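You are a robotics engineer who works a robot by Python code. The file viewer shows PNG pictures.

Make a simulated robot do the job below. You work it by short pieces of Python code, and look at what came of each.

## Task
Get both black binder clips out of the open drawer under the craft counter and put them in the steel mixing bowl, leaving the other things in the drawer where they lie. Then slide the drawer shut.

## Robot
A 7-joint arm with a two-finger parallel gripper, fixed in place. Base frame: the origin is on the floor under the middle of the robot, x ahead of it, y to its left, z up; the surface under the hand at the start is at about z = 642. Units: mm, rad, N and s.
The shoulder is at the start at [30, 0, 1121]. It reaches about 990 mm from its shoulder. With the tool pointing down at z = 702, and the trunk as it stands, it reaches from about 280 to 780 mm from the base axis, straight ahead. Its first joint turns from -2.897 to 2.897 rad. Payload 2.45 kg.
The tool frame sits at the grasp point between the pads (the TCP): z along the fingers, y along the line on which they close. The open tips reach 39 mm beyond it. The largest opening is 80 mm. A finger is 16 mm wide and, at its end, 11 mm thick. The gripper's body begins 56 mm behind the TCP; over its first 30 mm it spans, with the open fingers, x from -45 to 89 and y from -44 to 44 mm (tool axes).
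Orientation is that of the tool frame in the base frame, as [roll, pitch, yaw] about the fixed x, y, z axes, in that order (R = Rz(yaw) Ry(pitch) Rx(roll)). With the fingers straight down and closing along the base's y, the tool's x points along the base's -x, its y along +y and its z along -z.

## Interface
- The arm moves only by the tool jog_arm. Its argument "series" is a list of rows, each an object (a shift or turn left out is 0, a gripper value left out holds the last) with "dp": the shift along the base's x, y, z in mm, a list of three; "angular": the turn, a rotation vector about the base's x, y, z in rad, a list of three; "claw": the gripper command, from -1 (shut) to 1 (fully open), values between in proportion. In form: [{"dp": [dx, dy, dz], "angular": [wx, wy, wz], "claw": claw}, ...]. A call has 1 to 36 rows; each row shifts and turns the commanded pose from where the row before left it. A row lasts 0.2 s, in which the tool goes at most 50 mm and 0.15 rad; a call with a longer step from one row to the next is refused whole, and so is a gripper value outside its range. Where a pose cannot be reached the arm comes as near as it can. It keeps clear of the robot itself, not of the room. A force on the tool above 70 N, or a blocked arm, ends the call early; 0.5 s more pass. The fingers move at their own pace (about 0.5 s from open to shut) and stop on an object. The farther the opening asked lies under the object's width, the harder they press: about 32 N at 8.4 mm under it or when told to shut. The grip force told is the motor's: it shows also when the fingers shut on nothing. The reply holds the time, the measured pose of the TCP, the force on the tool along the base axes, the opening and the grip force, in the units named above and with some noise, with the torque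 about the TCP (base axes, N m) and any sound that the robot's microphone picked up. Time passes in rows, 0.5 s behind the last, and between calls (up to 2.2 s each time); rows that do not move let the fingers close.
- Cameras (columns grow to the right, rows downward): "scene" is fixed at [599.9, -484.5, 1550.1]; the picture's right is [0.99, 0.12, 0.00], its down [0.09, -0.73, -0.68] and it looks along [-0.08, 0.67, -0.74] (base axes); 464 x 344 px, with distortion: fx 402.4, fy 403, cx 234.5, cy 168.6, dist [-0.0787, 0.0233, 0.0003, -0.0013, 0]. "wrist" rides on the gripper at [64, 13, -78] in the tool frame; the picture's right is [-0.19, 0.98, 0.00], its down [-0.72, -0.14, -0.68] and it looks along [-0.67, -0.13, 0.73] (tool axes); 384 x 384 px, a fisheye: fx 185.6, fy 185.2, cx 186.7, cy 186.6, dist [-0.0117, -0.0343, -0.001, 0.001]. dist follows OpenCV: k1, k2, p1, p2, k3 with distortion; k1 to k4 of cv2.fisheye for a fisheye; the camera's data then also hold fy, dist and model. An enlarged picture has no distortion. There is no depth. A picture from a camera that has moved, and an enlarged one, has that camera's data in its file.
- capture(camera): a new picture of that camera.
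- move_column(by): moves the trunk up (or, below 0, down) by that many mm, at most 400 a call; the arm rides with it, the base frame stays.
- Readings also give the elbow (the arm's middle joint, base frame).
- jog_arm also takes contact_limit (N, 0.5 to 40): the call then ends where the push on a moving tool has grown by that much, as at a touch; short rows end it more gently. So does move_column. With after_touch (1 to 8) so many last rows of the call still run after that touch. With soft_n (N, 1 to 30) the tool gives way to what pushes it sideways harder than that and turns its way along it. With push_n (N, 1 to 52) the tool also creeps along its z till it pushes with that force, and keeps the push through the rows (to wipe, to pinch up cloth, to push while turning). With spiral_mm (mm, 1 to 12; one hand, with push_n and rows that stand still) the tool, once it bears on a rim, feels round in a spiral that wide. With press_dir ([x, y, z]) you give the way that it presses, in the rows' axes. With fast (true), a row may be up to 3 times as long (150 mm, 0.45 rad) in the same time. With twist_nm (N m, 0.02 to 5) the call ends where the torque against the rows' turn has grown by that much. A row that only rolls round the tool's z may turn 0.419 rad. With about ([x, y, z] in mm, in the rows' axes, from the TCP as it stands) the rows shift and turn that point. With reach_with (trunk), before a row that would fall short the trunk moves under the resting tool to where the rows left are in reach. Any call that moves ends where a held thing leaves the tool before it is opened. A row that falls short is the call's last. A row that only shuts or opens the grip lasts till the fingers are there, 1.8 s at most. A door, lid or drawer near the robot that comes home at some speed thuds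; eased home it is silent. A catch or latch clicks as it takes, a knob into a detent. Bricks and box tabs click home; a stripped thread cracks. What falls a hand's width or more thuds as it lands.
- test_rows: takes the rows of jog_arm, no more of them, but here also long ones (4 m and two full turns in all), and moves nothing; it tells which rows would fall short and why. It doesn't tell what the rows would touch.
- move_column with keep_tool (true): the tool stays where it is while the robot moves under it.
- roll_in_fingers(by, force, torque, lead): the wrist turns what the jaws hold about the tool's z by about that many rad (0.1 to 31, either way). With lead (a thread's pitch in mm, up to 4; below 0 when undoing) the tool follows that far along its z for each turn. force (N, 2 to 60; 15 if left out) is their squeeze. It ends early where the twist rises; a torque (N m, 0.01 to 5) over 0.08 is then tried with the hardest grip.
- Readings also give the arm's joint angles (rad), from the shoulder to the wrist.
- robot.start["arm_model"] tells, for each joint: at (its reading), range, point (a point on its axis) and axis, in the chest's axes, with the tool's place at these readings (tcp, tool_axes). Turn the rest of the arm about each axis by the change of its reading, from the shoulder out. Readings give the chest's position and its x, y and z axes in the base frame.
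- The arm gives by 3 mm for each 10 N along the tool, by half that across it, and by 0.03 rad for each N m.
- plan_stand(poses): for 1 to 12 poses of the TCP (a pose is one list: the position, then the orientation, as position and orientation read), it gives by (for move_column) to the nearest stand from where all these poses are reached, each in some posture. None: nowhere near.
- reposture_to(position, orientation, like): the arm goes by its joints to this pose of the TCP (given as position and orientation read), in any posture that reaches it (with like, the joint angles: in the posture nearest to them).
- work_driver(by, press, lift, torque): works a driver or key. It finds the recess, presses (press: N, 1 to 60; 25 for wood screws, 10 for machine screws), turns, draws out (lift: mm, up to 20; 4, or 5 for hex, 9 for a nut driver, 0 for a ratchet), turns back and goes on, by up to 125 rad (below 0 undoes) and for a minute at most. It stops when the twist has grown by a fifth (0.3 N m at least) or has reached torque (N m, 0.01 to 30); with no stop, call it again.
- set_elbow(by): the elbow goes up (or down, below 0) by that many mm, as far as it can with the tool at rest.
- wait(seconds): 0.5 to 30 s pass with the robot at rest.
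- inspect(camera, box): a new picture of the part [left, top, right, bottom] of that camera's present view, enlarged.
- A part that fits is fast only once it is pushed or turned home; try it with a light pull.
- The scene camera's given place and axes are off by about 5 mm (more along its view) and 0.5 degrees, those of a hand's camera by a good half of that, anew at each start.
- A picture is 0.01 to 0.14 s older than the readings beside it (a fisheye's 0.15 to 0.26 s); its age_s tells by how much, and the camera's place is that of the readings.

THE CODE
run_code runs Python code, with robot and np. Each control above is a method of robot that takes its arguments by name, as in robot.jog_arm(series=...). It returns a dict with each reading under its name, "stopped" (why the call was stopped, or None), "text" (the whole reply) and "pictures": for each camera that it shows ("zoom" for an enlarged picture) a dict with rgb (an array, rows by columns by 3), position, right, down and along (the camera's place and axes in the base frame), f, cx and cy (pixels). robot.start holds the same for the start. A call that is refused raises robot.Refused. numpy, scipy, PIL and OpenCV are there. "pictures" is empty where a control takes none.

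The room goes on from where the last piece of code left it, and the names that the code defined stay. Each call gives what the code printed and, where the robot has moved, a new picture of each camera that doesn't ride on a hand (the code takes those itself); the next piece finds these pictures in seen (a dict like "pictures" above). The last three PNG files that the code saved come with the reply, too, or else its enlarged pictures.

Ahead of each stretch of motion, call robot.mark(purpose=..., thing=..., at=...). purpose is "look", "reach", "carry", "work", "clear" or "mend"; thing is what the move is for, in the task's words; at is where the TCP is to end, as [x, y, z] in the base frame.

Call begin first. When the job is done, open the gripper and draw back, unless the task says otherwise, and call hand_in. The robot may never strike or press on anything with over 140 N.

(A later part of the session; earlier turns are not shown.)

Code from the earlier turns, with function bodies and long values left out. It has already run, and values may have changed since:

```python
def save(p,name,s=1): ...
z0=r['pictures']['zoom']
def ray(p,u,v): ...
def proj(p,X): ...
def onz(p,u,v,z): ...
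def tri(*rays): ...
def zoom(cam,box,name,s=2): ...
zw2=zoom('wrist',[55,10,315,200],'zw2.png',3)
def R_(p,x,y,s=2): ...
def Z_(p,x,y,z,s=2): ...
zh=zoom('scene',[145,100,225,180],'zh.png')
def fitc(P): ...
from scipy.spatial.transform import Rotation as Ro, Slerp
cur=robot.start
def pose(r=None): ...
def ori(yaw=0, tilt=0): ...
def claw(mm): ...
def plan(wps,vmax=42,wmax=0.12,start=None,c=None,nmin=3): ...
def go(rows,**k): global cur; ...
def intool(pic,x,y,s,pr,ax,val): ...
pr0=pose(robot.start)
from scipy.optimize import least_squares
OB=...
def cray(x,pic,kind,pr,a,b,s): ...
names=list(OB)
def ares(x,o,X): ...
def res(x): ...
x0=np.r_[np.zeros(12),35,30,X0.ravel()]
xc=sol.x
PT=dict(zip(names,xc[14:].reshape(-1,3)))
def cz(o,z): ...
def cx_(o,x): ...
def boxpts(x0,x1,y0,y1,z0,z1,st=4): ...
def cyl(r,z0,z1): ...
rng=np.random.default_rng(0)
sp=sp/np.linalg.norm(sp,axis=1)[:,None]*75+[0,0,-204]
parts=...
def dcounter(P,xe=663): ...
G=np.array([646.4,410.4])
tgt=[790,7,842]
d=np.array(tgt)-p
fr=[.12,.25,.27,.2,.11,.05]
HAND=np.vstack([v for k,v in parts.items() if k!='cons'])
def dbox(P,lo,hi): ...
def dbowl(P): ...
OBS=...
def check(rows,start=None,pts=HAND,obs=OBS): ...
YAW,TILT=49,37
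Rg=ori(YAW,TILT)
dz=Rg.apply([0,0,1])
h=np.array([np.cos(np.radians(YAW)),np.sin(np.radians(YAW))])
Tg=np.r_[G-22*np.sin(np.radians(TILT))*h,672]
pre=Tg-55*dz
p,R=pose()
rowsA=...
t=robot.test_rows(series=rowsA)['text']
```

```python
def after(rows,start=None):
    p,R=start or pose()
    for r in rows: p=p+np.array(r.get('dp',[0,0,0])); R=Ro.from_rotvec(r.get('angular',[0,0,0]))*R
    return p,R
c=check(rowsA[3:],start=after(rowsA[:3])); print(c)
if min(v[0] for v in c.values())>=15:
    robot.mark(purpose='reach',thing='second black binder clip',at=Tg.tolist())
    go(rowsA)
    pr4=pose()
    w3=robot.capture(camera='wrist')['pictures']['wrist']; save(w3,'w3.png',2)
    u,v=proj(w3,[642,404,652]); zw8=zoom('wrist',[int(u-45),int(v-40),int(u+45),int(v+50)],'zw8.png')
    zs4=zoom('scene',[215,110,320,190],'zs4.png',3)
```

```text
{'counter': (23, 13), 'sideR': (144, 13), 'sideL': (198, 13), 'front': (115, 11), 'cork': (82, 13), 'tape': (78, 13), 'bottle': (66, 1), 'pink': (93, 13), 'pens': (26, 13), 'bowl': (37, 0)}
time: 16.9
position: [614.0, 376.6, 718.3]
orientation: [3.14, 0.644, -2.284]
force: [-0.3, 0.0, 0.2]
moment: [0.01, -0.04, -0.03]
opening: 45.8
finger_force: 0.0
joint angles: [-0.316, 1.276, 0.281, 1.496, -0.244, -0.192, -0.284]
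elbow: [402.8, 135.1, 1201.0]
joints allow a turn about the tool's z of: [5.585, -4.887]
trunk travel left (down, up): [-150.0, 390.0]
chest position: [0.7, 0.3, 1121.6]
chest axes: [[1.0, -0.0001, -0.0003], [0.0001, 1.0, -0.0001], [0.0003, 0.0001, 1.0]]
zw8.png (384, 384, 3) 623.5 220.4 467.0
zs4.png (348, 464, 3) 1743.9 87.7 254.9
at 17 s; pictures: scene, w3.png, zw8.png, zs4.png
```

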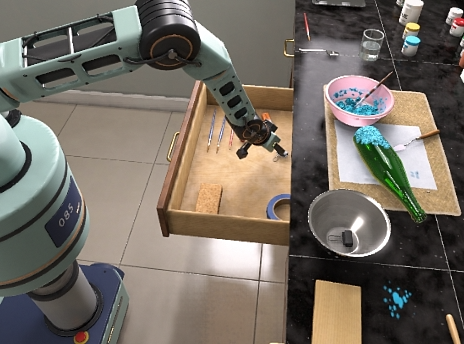

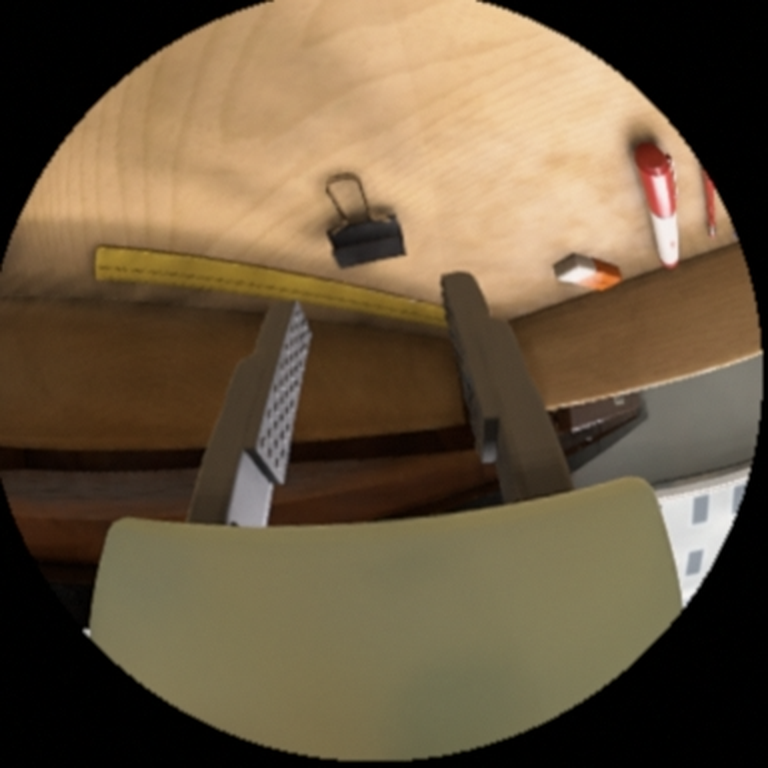

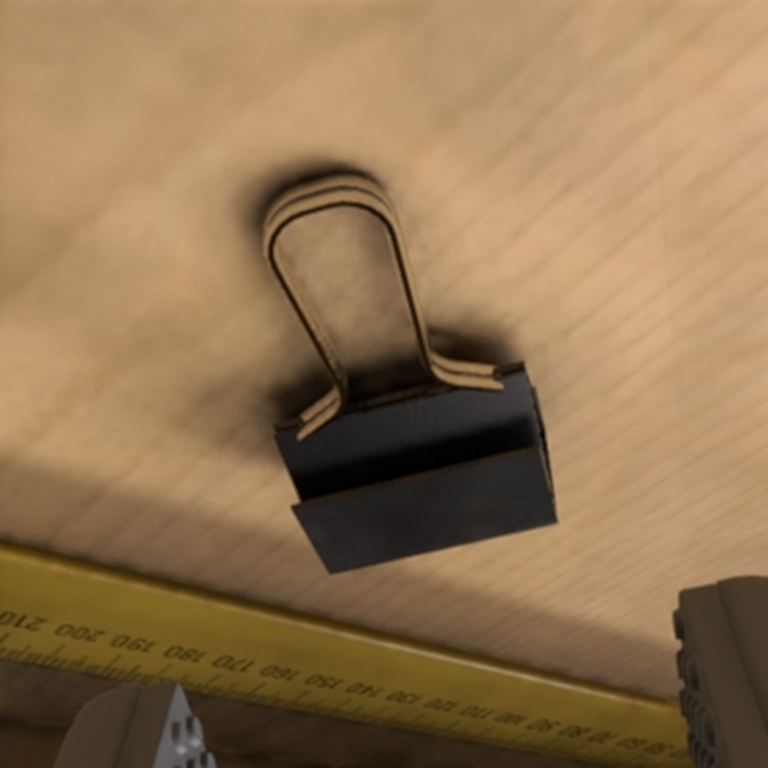

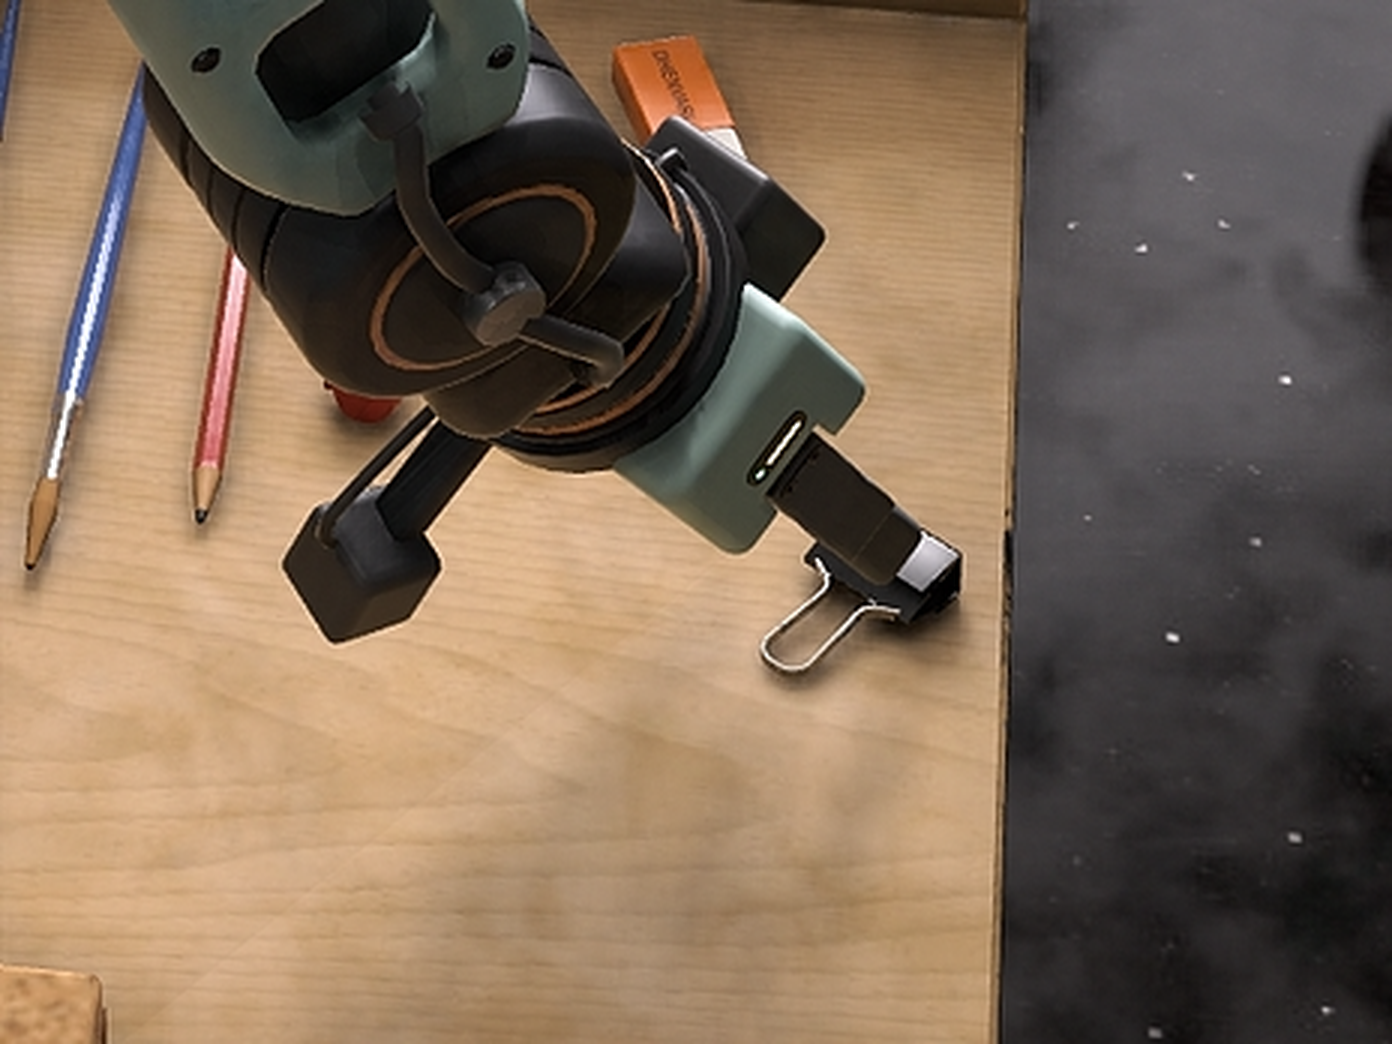

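```python
zf=OB['ruler1'][1][0]
for n,q in [('c2a',(557,521)),('c2b',(331,573)),('c2af',(538,446)),('c2bf',(292,506))]:
    print(n,cz((zw8,'w',pr4,*q,2),PT[n][2]),PT[n]); OB[n].append((zw8,'w',pr4,*q,2))
sol=least_squares(res,xc,loss='soft_l1',x_scale=np.r_[[1]*3,[.002]*3,[1]*3,[.002]*3,np.ones(len(x0)-12)]); xc=sol.x
print(sol.cost,xc[0:3],np.degrees(xc[3:6])*10,xc[6:9],np.degrees(xc[9:12])*10,xc[12:14])
PT=dict(zip(names,xc[14:].reshape(-1,3)))
for n in names: print(n,PT[n])
for n in('c2a','c2b','c2af','c2bf'): print(n,'tool',Rg.inv().apply(PT[n]-Tg))
```

```text
c2a [638.  427.7 660.9] [639.3 427.3 660.9]
c2b [663.2 409.4 660.8] [664.9 408.8 660.8]
c2af [630.2 417.1 657.9] [630.8 416.2 657.9]
c2bf [654.4 397.6 658.7] [656.  396.7 658.7]
9.28604984148095 [2.8 0.8 1.6] [-2.  -2.7  3.8] [0.9 0.8 2. ] [ 0.7  1.8 -2.1] [36.6 30.4]
h1 [487.5 274.7 645.8]
c1a [536.3 289.4 660.9]
c1b [536.3 257.7 660.3]
c1af [521.3 289.5 659.3]
c1bf [521.2 258.4 658.5]
c2a [638.4 428.  660.3]
c2b [663.8 409.6 660.3]
c2af [629.9 416.6 657.7]
c2bf [654.9 397.5 658.3]
h2 [622.6 379.6 646.1]
pencil [480.5 410.1 647.8]
brush [441.9 385.4 650.4]
ruler1 [704.6 294.3 644.2]
ruler2 [735.2 294.3 647.7]
paper [783.6 180.1 805.6]
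fno [344.6  77.5 761.1]
ffo [342.5 649.7 762.5]
c2a tool [-9.9 17.6 22.1]
c2b tool [-12.2 -13.7  23.8]
c2af tool [ 2.9 16.6 15.7]
c2bf tool [  1.  -14.9  16.4]
at 17 s; pictures: none, as the robot has not moved
```

```python
cmd=np.array([615.9,375.0,715.8])
Tg2=Tg+1.4*Rg.apply([0,1,0])+1.5*np.r_[h,0]+[0,0,-.5]; print(Tg2)
robot.mark(purpose='reach',thing='second black binder clip',at=Tg2.tolist())
d=Tg2-cmd; fr=[.16,.27,.25,.17,.1,.05]
go([{'dp':(d*f).tolist()} for f in fr]); cmd=Tg2.copy()
if np.linalg.norm(cur['force'])<6 and cur['position'][2]<674.5:
    go([{'claw':claw(23)},{}])
zq=zoom('wrist',[110,100,270,230],'zf2.png',2)
zs5=zoom('scene',[230,120,310,185],'zs5.png',2)
```

```text
[637.6 402.5 671.5]
time: 18.5
position: [637.5, 405.6, 672.8]
orientation: [3.14, 0.644, -2.284]
force: [-0.2, -0.3, -0.6]
moment: [-0.04, -0.01, 0.03]
opening: 45.8
finger_force: 0.0
joint angles: [-0.353, 1.428, 0.293, 1.265, -0.255, -0.117, -0.284]
elbow: [408.8, 152.4, 1140.5]
joints allow a turn about the tool's z of: [5.585, -4.887]
trunk travel left (down, up): [-150.0, 390.0]
chest position: [0.8, 0.3, 1121.6]
chest axes: [[1.0, 0.0, -0.0004], [0.0, 1.0, -0.0001], [0.0004, 0.0001, 1.0]]
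time: 19.4
position: [637.7, 403.3, 672.3]
orientation: [3.132, 0.651, -2.29]
force: [0.0, -0.4, 0.8]
mean force: [-0.16, -0.29, 0.52]
moment: [0.01, 0.0, -0.01]
opening: 32.0
finger_force: 25.8
joint angles: [-0.339, 1.429, 0.305, 1.271, -0.264, -0.122, -0.29]
elbow: [409.4, 147.0, 1137.3]
joints allow a turn about the tool's z of: [5.585, -4.887]
trunk travel left (down, up): [-150.0, 390.0]
chest position: [0.7, 0.2, 1121.6]
chest axes: [[1.0, 0.0, -0.0003], [0.0, 1.0, -0.0001], [0.0003, 0.0001, 1.0]]
zf2.png (384, 384, 3) 377.9 182.4 247.9
zs5.png (348, 464, 3) 2147.6 41.4 260.1
at 19 s; pictures: scene, zf2.png, zs5.png
```

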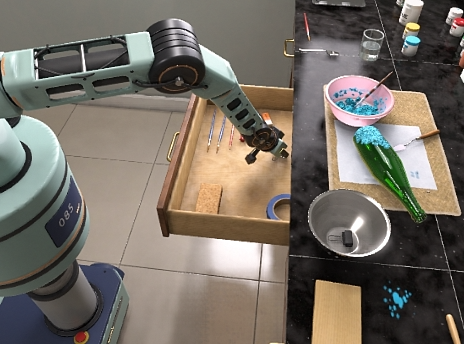

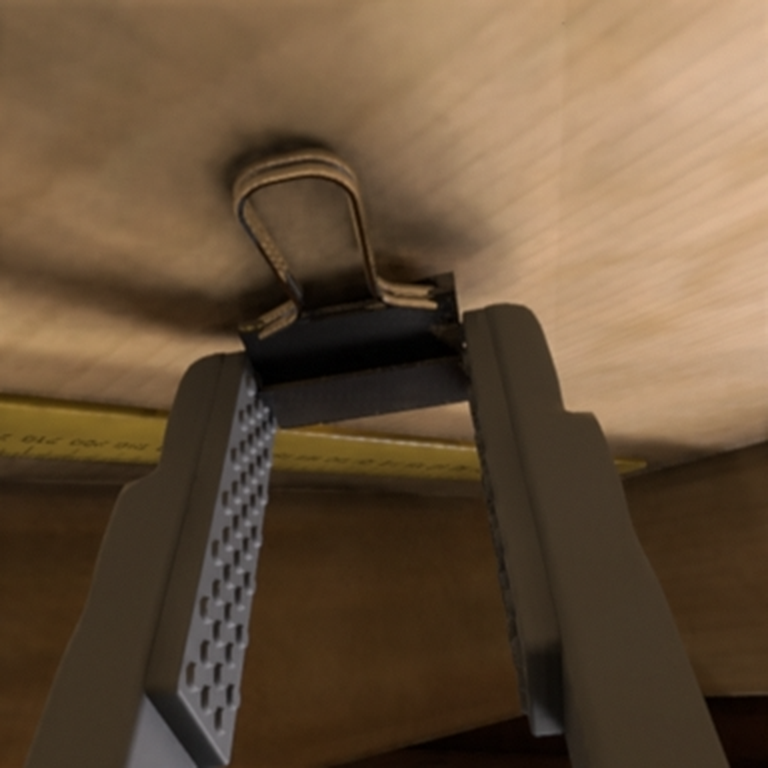

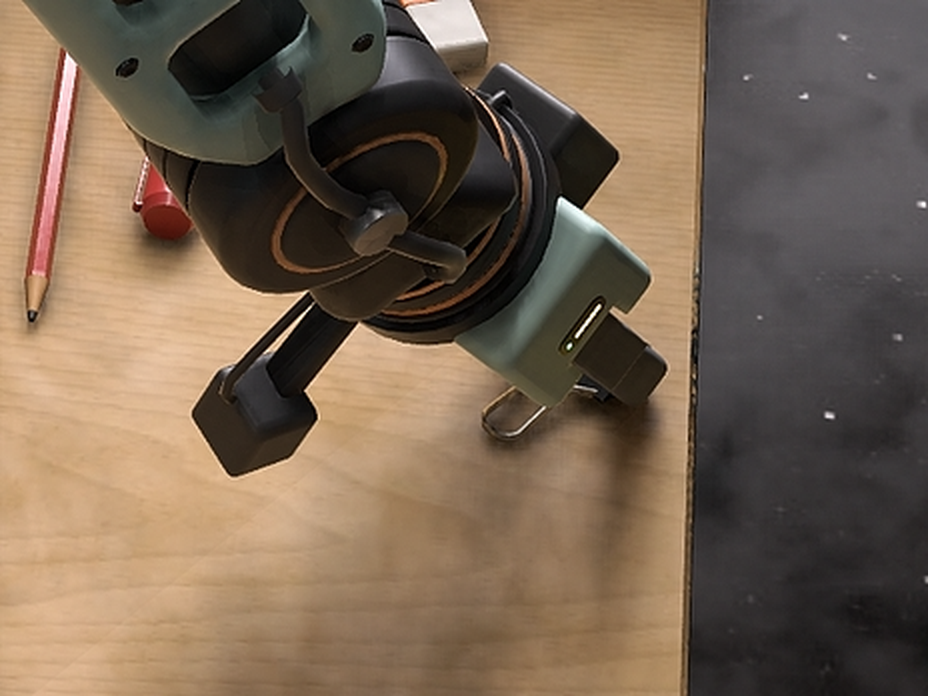

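```python
HC=np.vstack([HAND,boxpts(-12,18,-16,16,15,38),boxpts(17,40,-8,8,3,22)])
tgt=np.array([767,10,925.])
st=(cmd,Rg)
rowsB=plan([(cmd-60*dz+[-3,0,5],Rg),([590,330,800],ori(46,34)),([606,245,905],ori(32,22)),([715,85,958],ori(7,4)),(tgt,ori())],start=st)
c=check(rowsB,start=st,pts=HC); print(len(rowsB),c); t=robot.test_rows(series=rowsB)['text']; print(t)
if 'every row' in t and min(v[0] for v in c.values())>=8:
    robot.mark(purpose='carry',thing='second black binder clip',at=[767,10,850])
    go(rowsB); cmd=tgt.copy()
    pr5=pose()
    w4=robot.capture(camera='wrist')['pictures']['wrist']
    zw9=zoom('wrist',[120,50,260,190],'zw9.png',3)
    zb4=zoom('scene',[300,175,400,265],'zb4.png',3)
```

```text
17 {'counter': (16, 0), 'sideR': (144, 0), 'sideL': (174, 0), 'front': (114, 3), 'cork': (83, 1), 'tape': (71, 0), 'bottle': (80, 14), 'pink': (90, 0), 'pens': (0, 1), 'bowl': (32, 15)}
every row is in reach
at 19 s; pictures: scene
```

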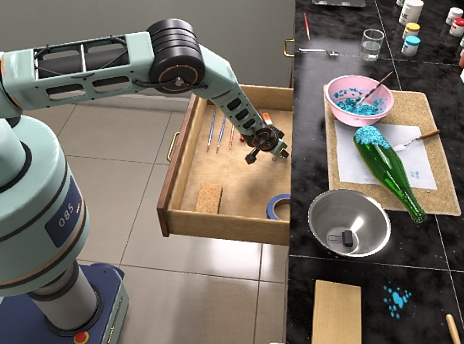

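```python
OBS['pens']=([390,380,640],[545,600,662]); OBS['eraser']=([560,510,640],[610,600,662])
c=check(rowsB,start=st,pts=HC); print(c)
if min(v[0] for v in c.values())>=8:
    robot.mark(purpose='carry',thing='second black binder clip',at=[767,10,850])
    go(rowsB); cmd=tgt.copy()
    pr5=pose()
    w4=robot.capture(camera='wrist')['pictures']['wrist']
    zw9=zoom('wrist',[120,50,260,190],'zw9.png',3)
    zb4=zoom('scene',[300,175,400,265],'zb4.png',3)
```

```text
{'counter': (16, 0), 'sideR': (144, 0), 'sideL': (174, 0), 'front': (114, 3), 'cork': (83, 1), 'tape': (71, 0), 'bottle': (80, 14), 'pink': (90, 0), 'pens': (38, 0), 'eraser': (70, 0), 'bowl': (32, 15)}
time: 23.2
position: [764.8, 10.9, 929.1]
orientation: [3.139, 0.0, 3.139]
force: [-0.1, -0.3, -0.5]
moment: [0.03, -0.01, -0.01]
opening: 32.0
finger_force: 32.1
joint angles: [-0.023, 1.115, -0.024, 0.918, 0.028, 1.107, 0.002]
elbow: [409.0, 9.6, 1265.2]
joints allow a turn about the tool's z of: [3.316, -3.316]
trunk travel left (down, up): [-150.0, 390.0]
chest position: [1.0, -0.0, 1121.5]
chest axes: [[1.0, 0.0, -0.0005], [0.0, 1.0, 0.0001], [0.0005, -0.0001, 1.0]]
zw9.png (384, 384, 3) 367.8 181.1 376.7
zb4.png (348, 464, 3) 1529.2 -213.6 -24.6
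at 23 s; pictures: scene, zw9.png, zb4.png
```

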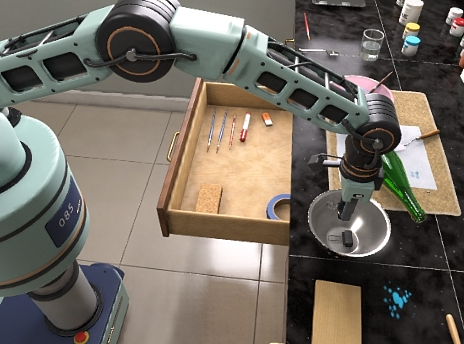

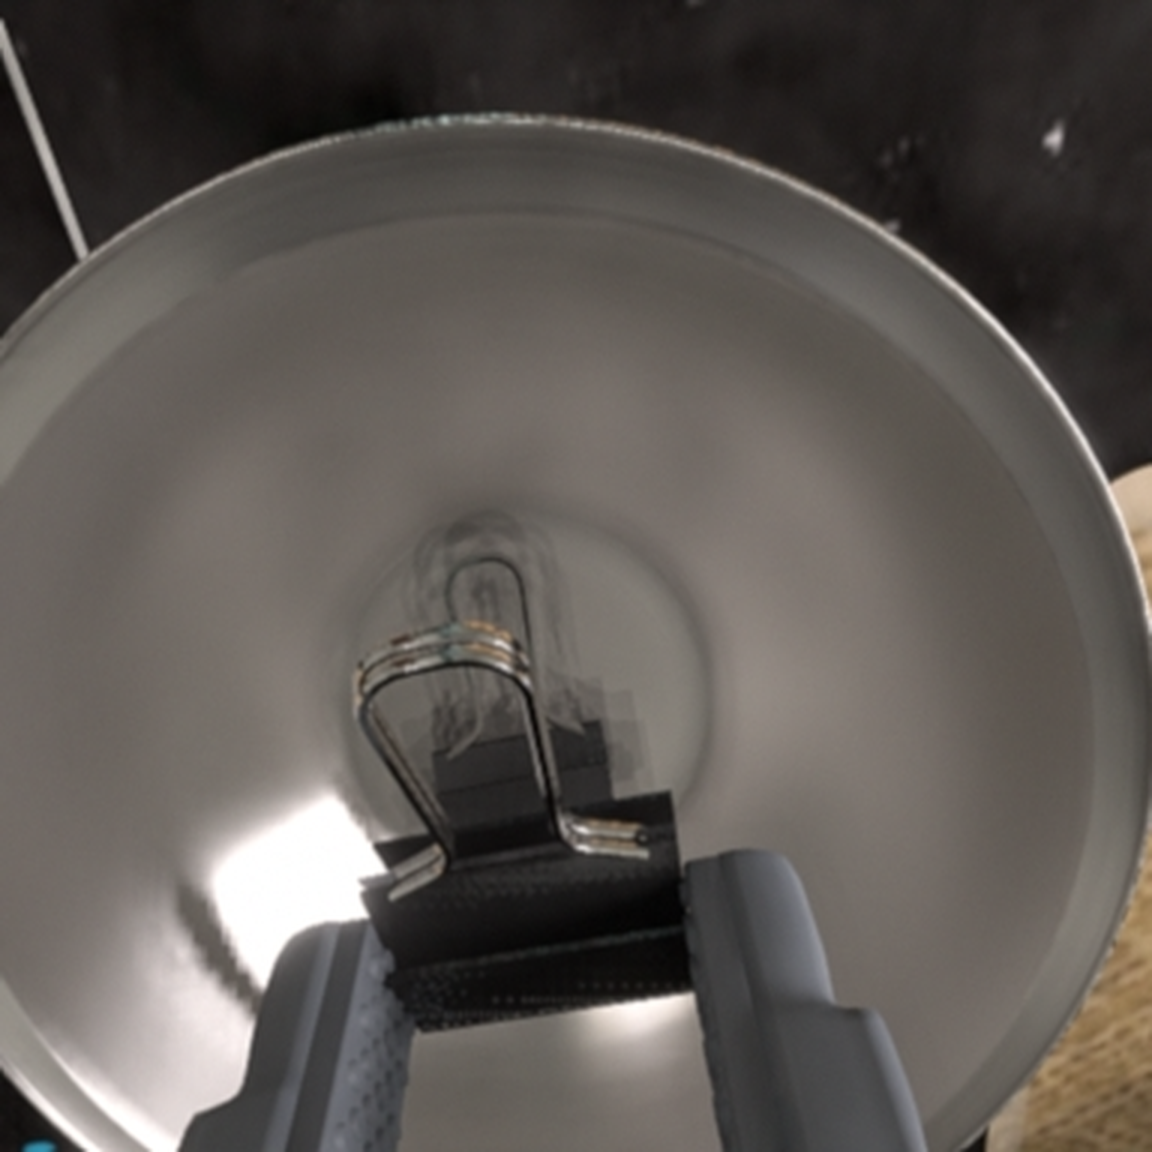

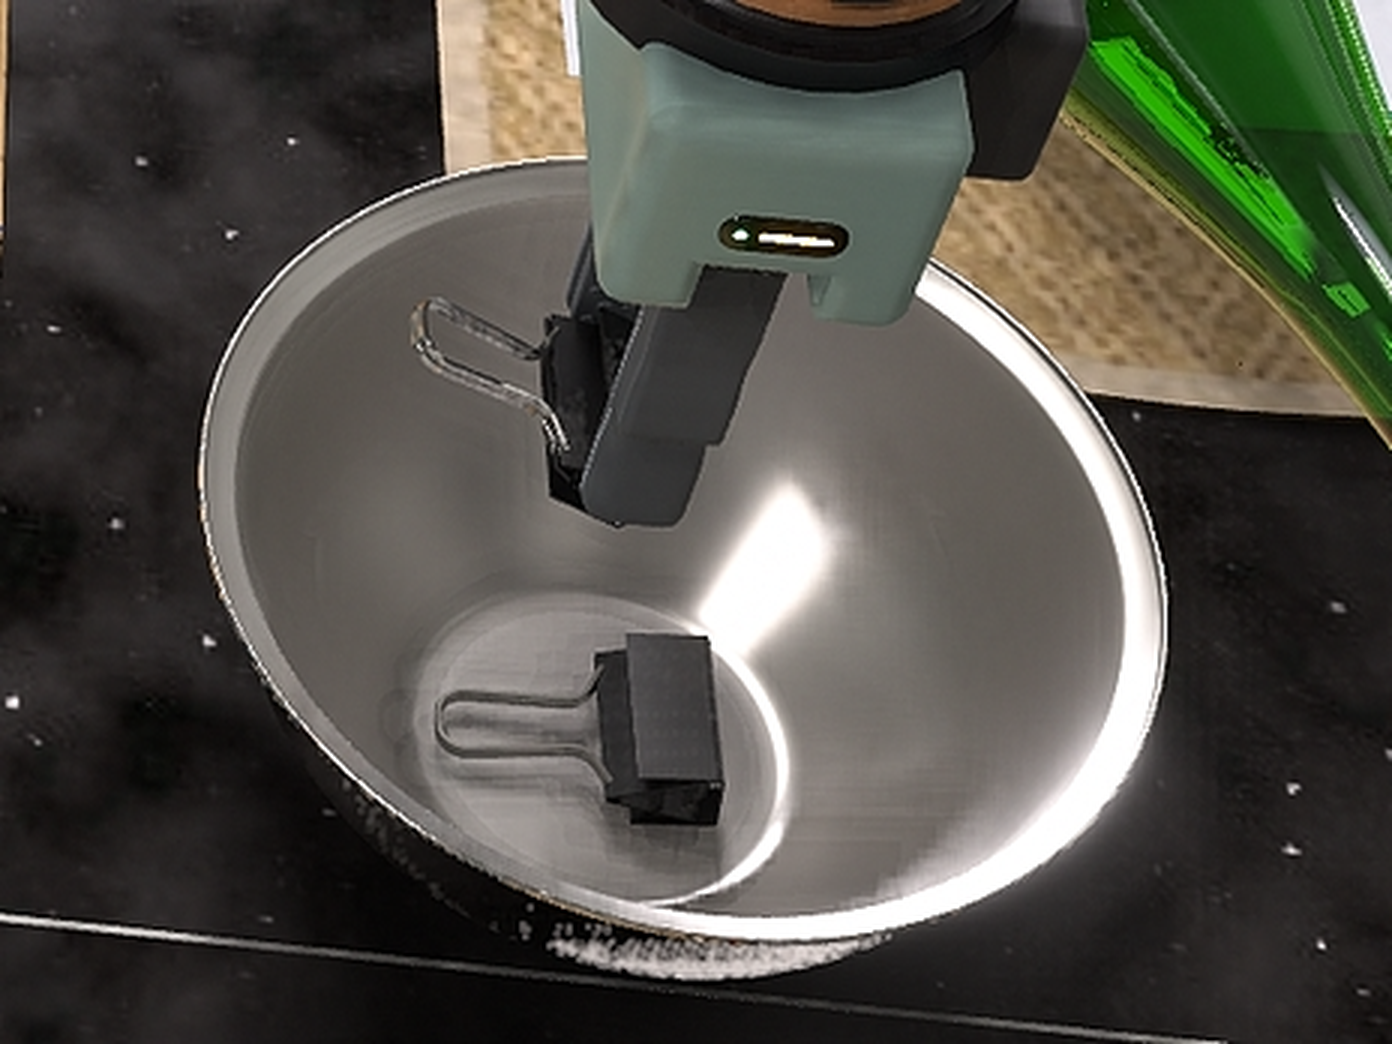

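```python
tgt=np.array([766,10,850.])
robot.mark(purpose='carry',thing='second black binder clip',at=tgt.tolist())
d=tgt-cmd; fr=[.13,.26,.27,.19,.1,.05]
go([{'dp':(d*f).tolist()} for f in fr]); cmd=tgt.copy()
if np.linalg.norm(cur['force'])<6:
    robot.mark(purpose='clear',thing='second black binder clip',at=tgt.tolist())
    go([{'claw':claw(42)}])
zq=zoom('wrist',[110,80,270,230],'zf2.png',2)
zb3=zoom('scene',[300,175,400,265],'zb3.png',2)
zn=zoom('scene',[265,15,325,75],'zn.png',2)
```

```text
time: 24.8
position: [768.4, 11.7, 851.5]
orientation: [3.139, 0.002, 3.139]
force: [-0.5, 0.1, 0.0]
moment: [0.02, -0.01, 0.02]
opening: 32.0
finger_force: 31.6
joint angles: [-0.023, 1.236, -0.023, 0.883, 0.028, 1.021, 0.002]
elbow: [425.2, 8.0, 1217.4]
joints allow a turn about the tool's z of: [3.316, -3.316]
trunk travel left (down, up): [-150.0, 390.0]
chest position: [0.9, 0.2, 1121.6]
chest axes: [[1.0, 0.0, -0.0004], [0.0, 1.0, 0.0], [0.0004, 0.0, 1.0]]
time: 25.5
position: [768.0, 11.6, 851.3]
orientation: [3.139, 0.002, 3.139]
force: [-0.8, 0.1, 0.0]
mean force: [-0.39, -0.3, -0.32]
moment: [0.0, -0.05, -0.01]
opening: 41.6
finger_force: 0.1
joint angles: [-0.023, 1.236, -0.023, 0.885, 0.028, 1.019, 0.002]
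elbow: [425.2, 8.0, 1217.4]
joints allow a turn about the tool's z of: [3.316, -3.316]
trunk travel left (down, up): [-150.0, 390.0]
chest position: [0.8, 0.2, 1121.6]
chest axes: [[1.0, 0.0, -0.0004], [0.0, 1.0, 0.0], [0.0004, 0.0, 1.0]]
zf2.png (384, 384, 3) 357.0 182.3 275.0
zb3.png (348, 464, 3) 1529.2 -213.6 -24.6
zn.png (348, 464, 3) 2262.3 -113.2 876.1
at 26 s; pictures: scene, zf2.png, zb3.png, zn.png
```

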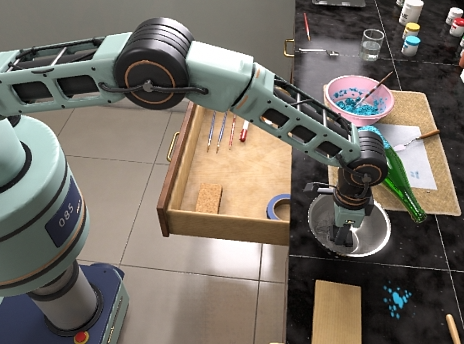

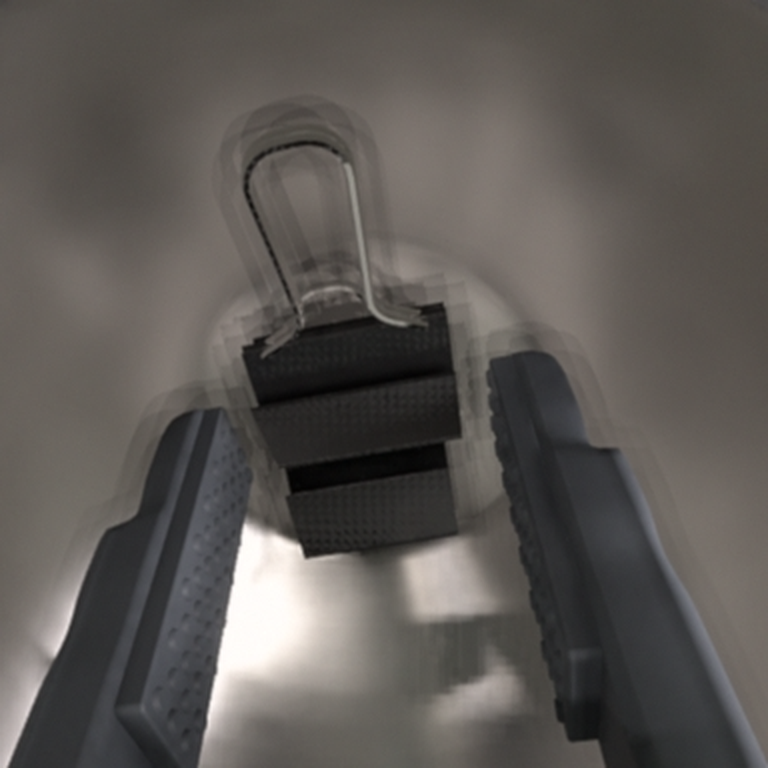

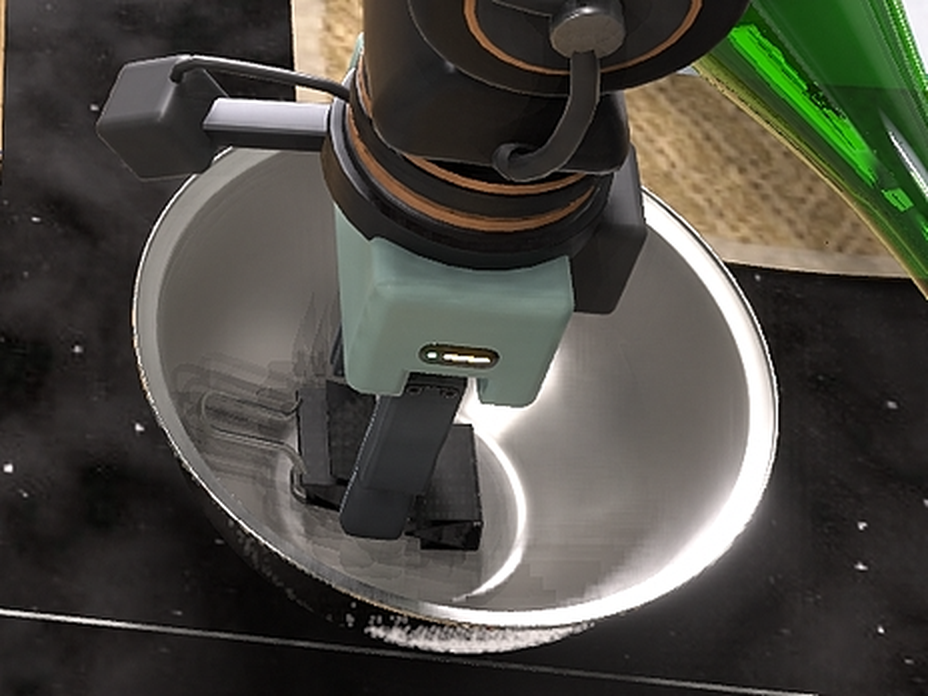

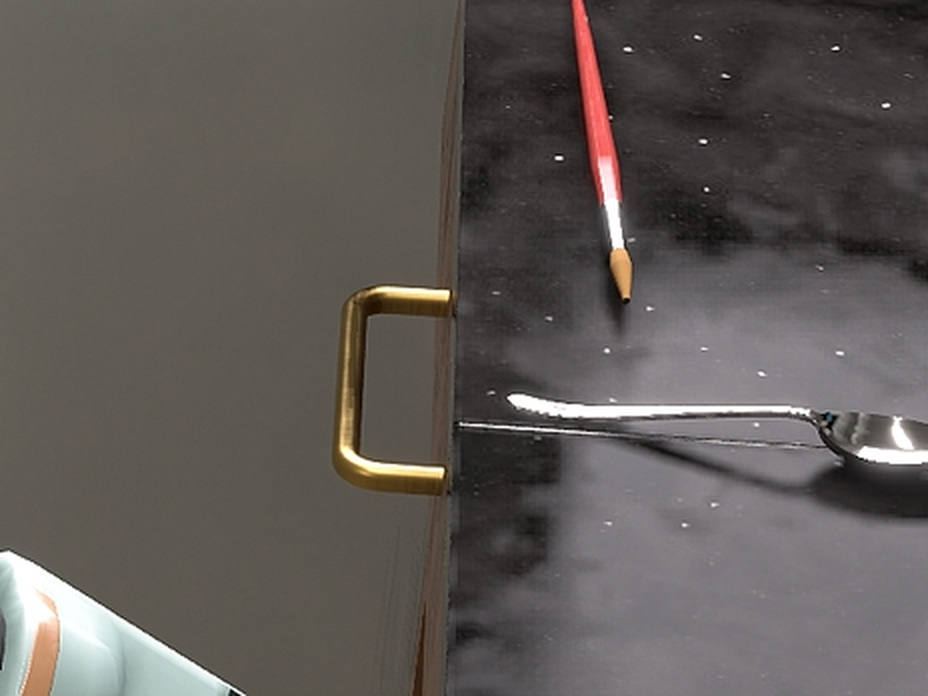

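```python
print('nb handle', [cz((zn,'s',None,*q,2),692) for q in [(452,303),(446,480),(358,305),(348,462)]])
print('nb tri',tri(cray(xc,zn,'s',None,348,462,2),cray(xc,zw2,'w',pr0,920,452,3)),tri(cray(xc,zn,'s',None,446,480,2),cray(xc,zw2,'w',pr0,912,470,3)))
print('handle',tri(cray(xc,zh,'s',None,385,297,2),cray(xc,zw2,'w',pr0,607,241,3)),tri(cray(xc,zh,'s',None,319,510,2),cray(xc,zw2,'w',pr0,514,270,3)))
print('front bottom',cx_((z0,'s',None,222,645,2),344), 'top', PT['fno'],PT['ffo'])
st=(cmd,ori())
for yaw,tilt in [(0,45),(0,55),(15,50),(30,50),(30,60),(0,70)]:
    Rp=ori(yaw,tilt); a=np.array([305,362,740.]); b=np.array([655,362,740.])
    rows=[{'dp':[0,0,100]},{'dp':[-380,300,-40],'angular':(Rp*ori().inv()).as_rotvec().tolist()},{'dp':(a-cmd-[-380,300,60]).tolist()},{'dp':(b-a).tolist()}]
    print(yaw,tilt,robot.test_rows(series=rows)['text'])
```

```text
nb handle [array([ 667. , 1027.6,  692. ]), array([667.6, 910.3, 692. ]), array([ 633.3, 1021.8,  692. ]), array([633.6, 917.3, 692. ])]
nb tri (array([633. , 906.4, 697.7]), [0.9, 0.9]) (array([668.8, 920.8, 687.4]), [1.8, 1.8])
handle (array([308.1, 418.5, 687.7]), [0.1, 0.1]) (array([309.7, 307.6, 691.2]), [0.8, 0.8])
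front bottom [344.   82.2 626.6] top [344.6  77.5 761.1] [342.5 649.7 762.5]
0 45 every row is in reach
0 55 every row is in reach
15 50 every row is in reach
30 50 every row is in reach
30 60 every row is in reach
0 70 every row is in reach
at 26 s; pictures: scene
```

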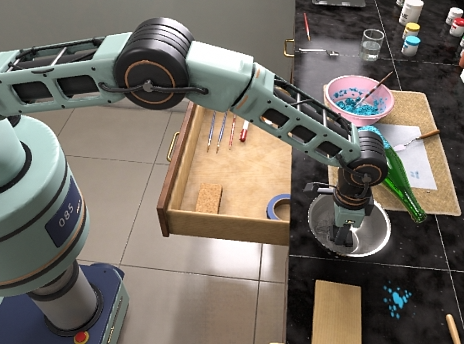

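```python
Rp=ori(0,50)
OBS['handle']=([302,300,682],[344,425,698])
A=np.array([308,362,740.])
st=(cmd,ori())
rowsC=plan([([764,12,922],ori()),([690,70,955],ori(0,5)),([450,255,915],ori(0,28)),([310,345,825],ori(0,45)),([292,362,762],Rp),(A,Rp)],start=st)
rowsC[6]['claw']=claw(5)
c=check(rowsC[3:],start=after(rowsC[:3],st)); print(len(rowsC),c)
t=robot.test_rows(series=rowsC+[{'dp':[45,0,0]}]*8)['text']; print(t)
p,R=st
for r in rowsC:
    p,R=after([r],(p,R)); print(p,round(dbox(p+R.apply(HAND),*OBS['front'])),end=' | ')
```

```text
21 {'counter': (98, 0), 'sideR': (165, 0), 'sideL': (216, 17), 'front': (4, 17), 'cork': (100, 17), 'tape': (241, 6), 'bottle': (95, 0), 'pink': (193, 5), 'pens': (81, 17), 'eraser': (258, 17), 'handle': (15, 17), 'bowl': (33, 0)}
every row is in reach
[765.9  10.1 867.5] 345 | [765.2  10.8 900.6] 362 | [761.8  13.8 927.7] 373 | [734.9  35.  945.3] 359 | [697.4  64.2 954.6] 335 | [666.6  88.4 954.5] 309 | [635.6 112.9 952.3] 284 | [604.2 137.8 948.6] 258 | [572.6 162.9 943.7] 234 | [541.  187.6 937.6] 212 | [509.6 211.7 930.6] 192 | [478.5 234.7 922.8] 167 | [448.1 256.3 914.4] 143 | [415.5 277.6 903. ] 118 | [381.4 298.6 886.7] 94 | [349.3 318.1 866.5] 73 | [323.  335.1 843.1] 50 | [305.7 348.8 816.2] 31 | [293.6 360.4 777.4] 19 | [297.  362.  750.9] 15 | [308. 362. 740.] 4 |
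at 26 s; pictures: scene
```

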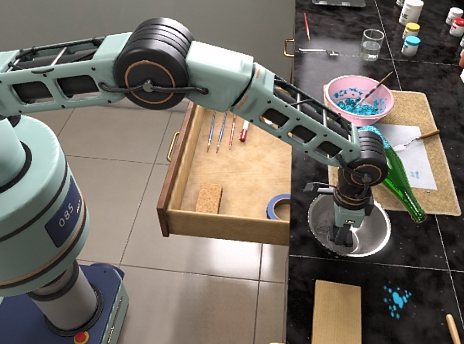

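```python
A=np.array([303,362,740.])
rowsC=plan([([764,12,922],ori()),([690,70,955],ori(0,5)),([445,255,920],ori(0,28)),([300,345,832],ori(0,45)),([286,362,765],Rp),(A,Rp)],start=st)
rowsC[6]['claw']=claw(5)
t=robot.test_rows(series=rowsC+[{'dp':[45,0,0]}]*8)['text']; print(t,check(rowsC[3:],start=after(rowsC[:3],st)))
if 'every row' in t:
    robot.mark(purpose='reach',thing='drawer',at=A.tolist())
    go(rowsC); cmd=A.copy(); pr6=pose()
    w5=robot.capture(camera='wrist')['pictures']['wrist']; save(w5,'w5.png',2)
    z1=zoom('scene',[130,60,310,250],'z1.png',3)
    zb5=zoom('scene',[300,175,400,265],'zb5.png',2)
```

```text
every row is in reach {'counter': (99, 0), 'sideR': (166, 0), 'sideL': (217, 17), 'front': (9, 17), 'cork': (103, 17), 'tape': (244, 6), 'bottle': (95, 0), 'pink': (194, 5), 'pens': (85, 17), 'eraser': (262, 17), 'handle': (15, 17), 'bowl': (33, 0)}
time: 31.1
position: [303.6, 363.7, 741.3]
orientation: [3.136, 0.876, -3.139]
force: [-0.2, 0.4, 0.7]
moment: [0.01, 0.0, 0.0]
opening: 5.7
finger_force: 0.0
joint angles: [-1.333, 1.161, -0.077, 2.108, 1.166, -0.85, 0.192]
elbow: [123.4, 373.2, 1246.4]
joints allow a turn about the tool's z of: [3.665, 0.0]
trunk travel left (down, up): [-150.0, 390.0]
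chest position: [0.7, 0.3, 1122.0]
chest axes: [[1.0, 0.0, -0.0002], [0.0, 1.0, -0.0001], [0.0002, 0.0001, 1.0]]
z1.png (348, 464, 3) 731.4 258.5 199.0
zb5.png (348, 464, 3) 1529.2 -213.6 -24.6
at 31 s; pictures: scene, w5.png, z1.png, zb5.png
```

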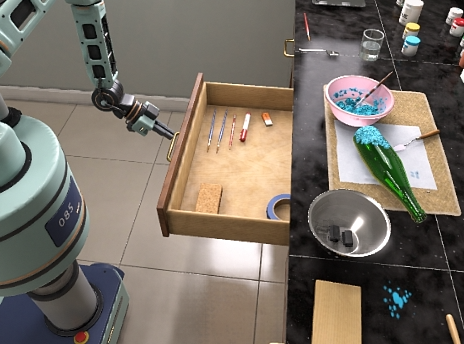

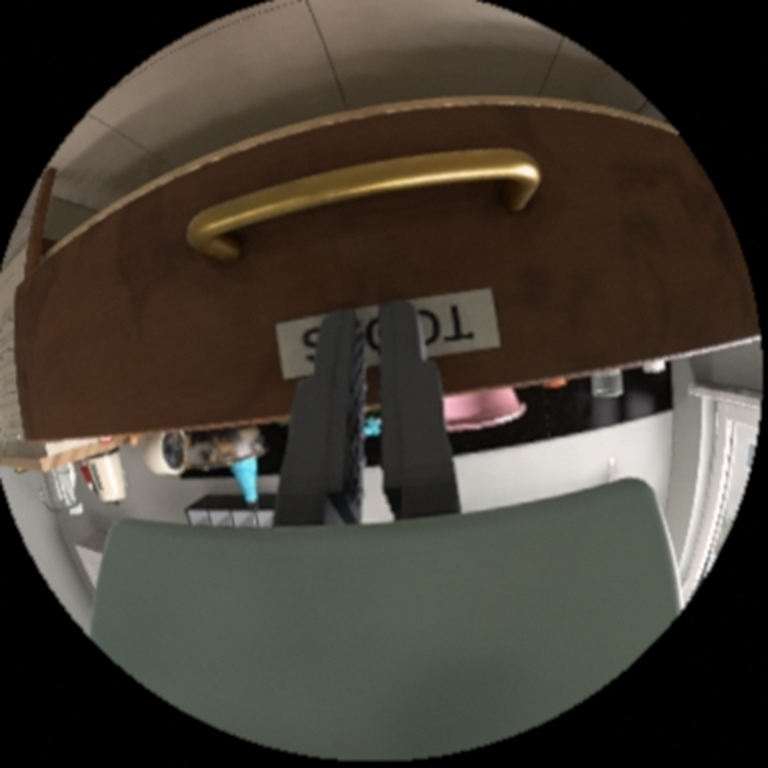

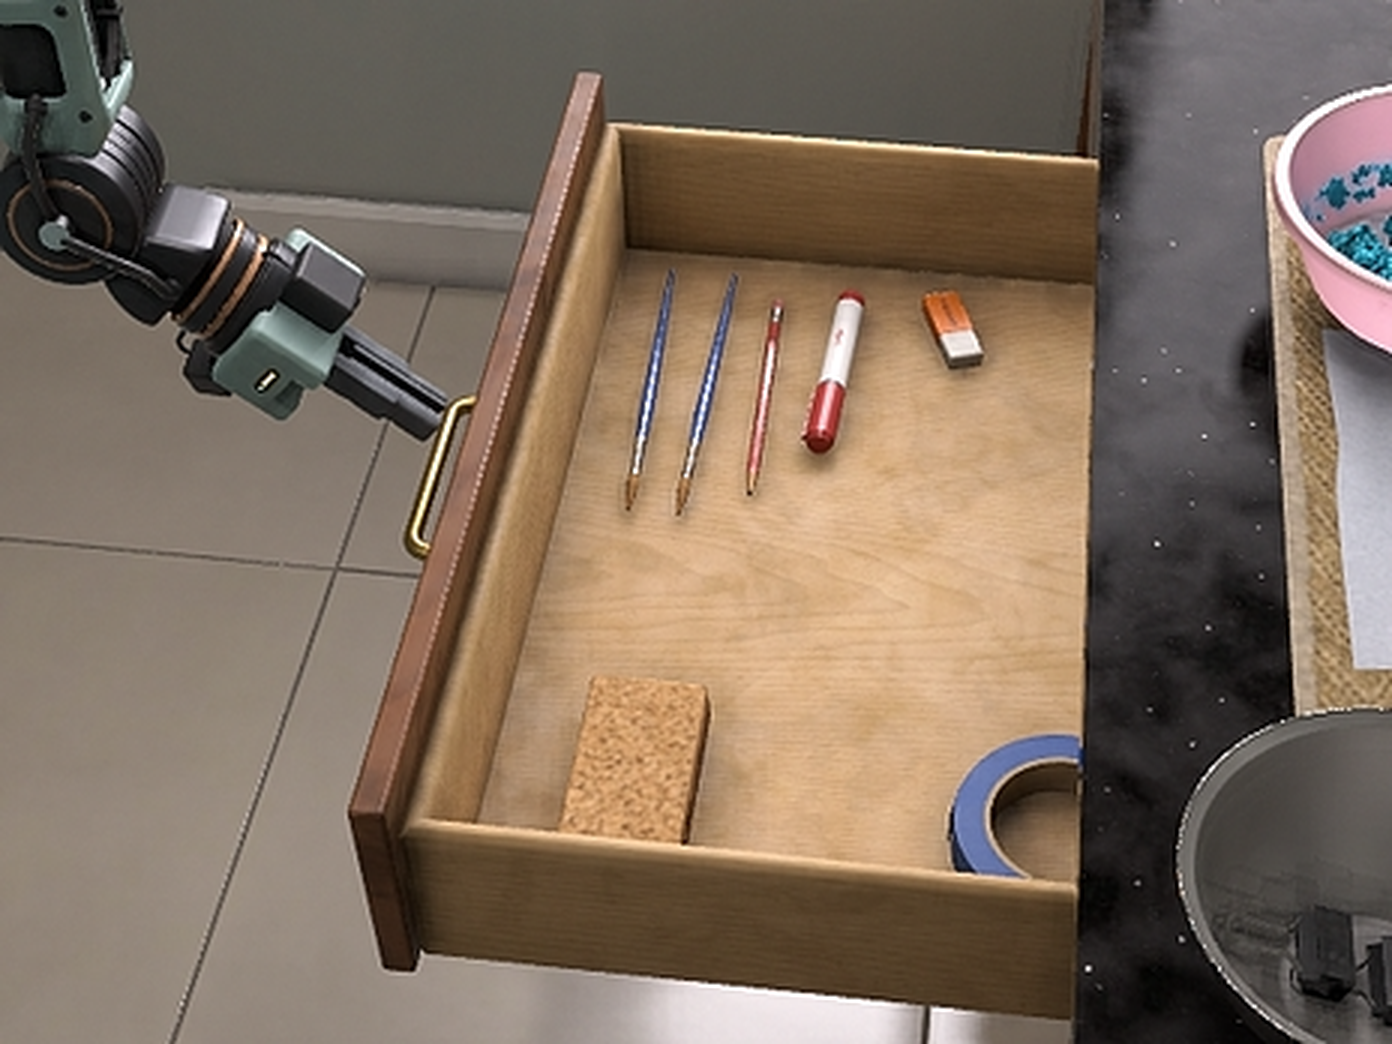

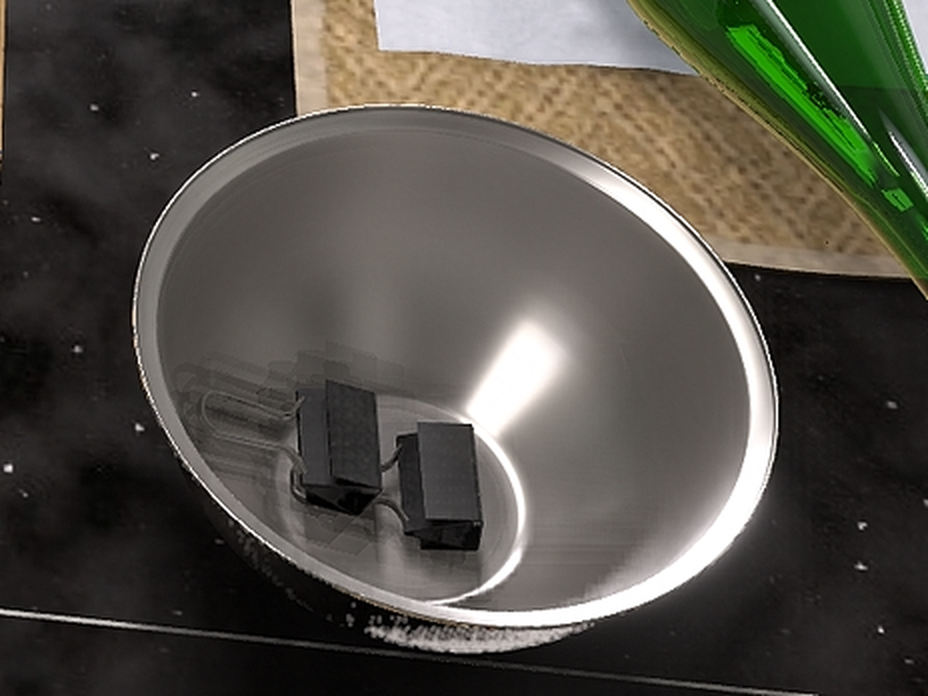

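```python
print('tip',intool(w5,354,309,2,pr6,0,8),intool(w5,382,305,2,pr6,0,8))
up=[6,6,5,5,5,7,9,11,13]; dn=[13,11,9,7,5,3]; n=14
steps=up+[(322-sum(up)-sum(dn))/n]*n+dn
robot.mark(purpose='work',thing='drawer',at=[648,362,740])
go([{'dp':[s,0,0]} for s in steps]); cmd=cmd+[322,0,0]
pr7=pose()
w6=robot.capture(camera='wrist')['pictures']['wrist']; save(w6,'w6.png',2)
z2=zoom('scene',[220,60,330,260],'z2.png',3)
```

```text
tip [ 8.  -5.  12.9] [ 8.   3.2 12.5]
time: 37.2
position: [623.2, 360.9, 741.0]
orientation: [3.136, 0.872, -3.139]
force: [-2.6, 1.0, -0.5]
moment: [0.01, 0.01, 0.0]
opening: 5.2
finger_force: 0.1
joint angles: [-0.927, 1.295, -0.33, 1.524, 0.967, -0.417, -0.103]
elbow: [280.2, 314.9, 1197.3]
joints allow a turn about the tool's z of: [4.538, -4.014]
trunk travel left (down, up): [-150.0, 390.0]
chest position: [0.7, 0.4, 1122.0]
chest axes: [[1.0, 0.0, -0.0002], [0.0, 1.0, -0.0002], [0.0002, 0.0002, 1.0]]
z2.png (348, 464, 3) 694.2 161.2 189.0
at 37 s; pictures: scene, w6.png, z2.png
```

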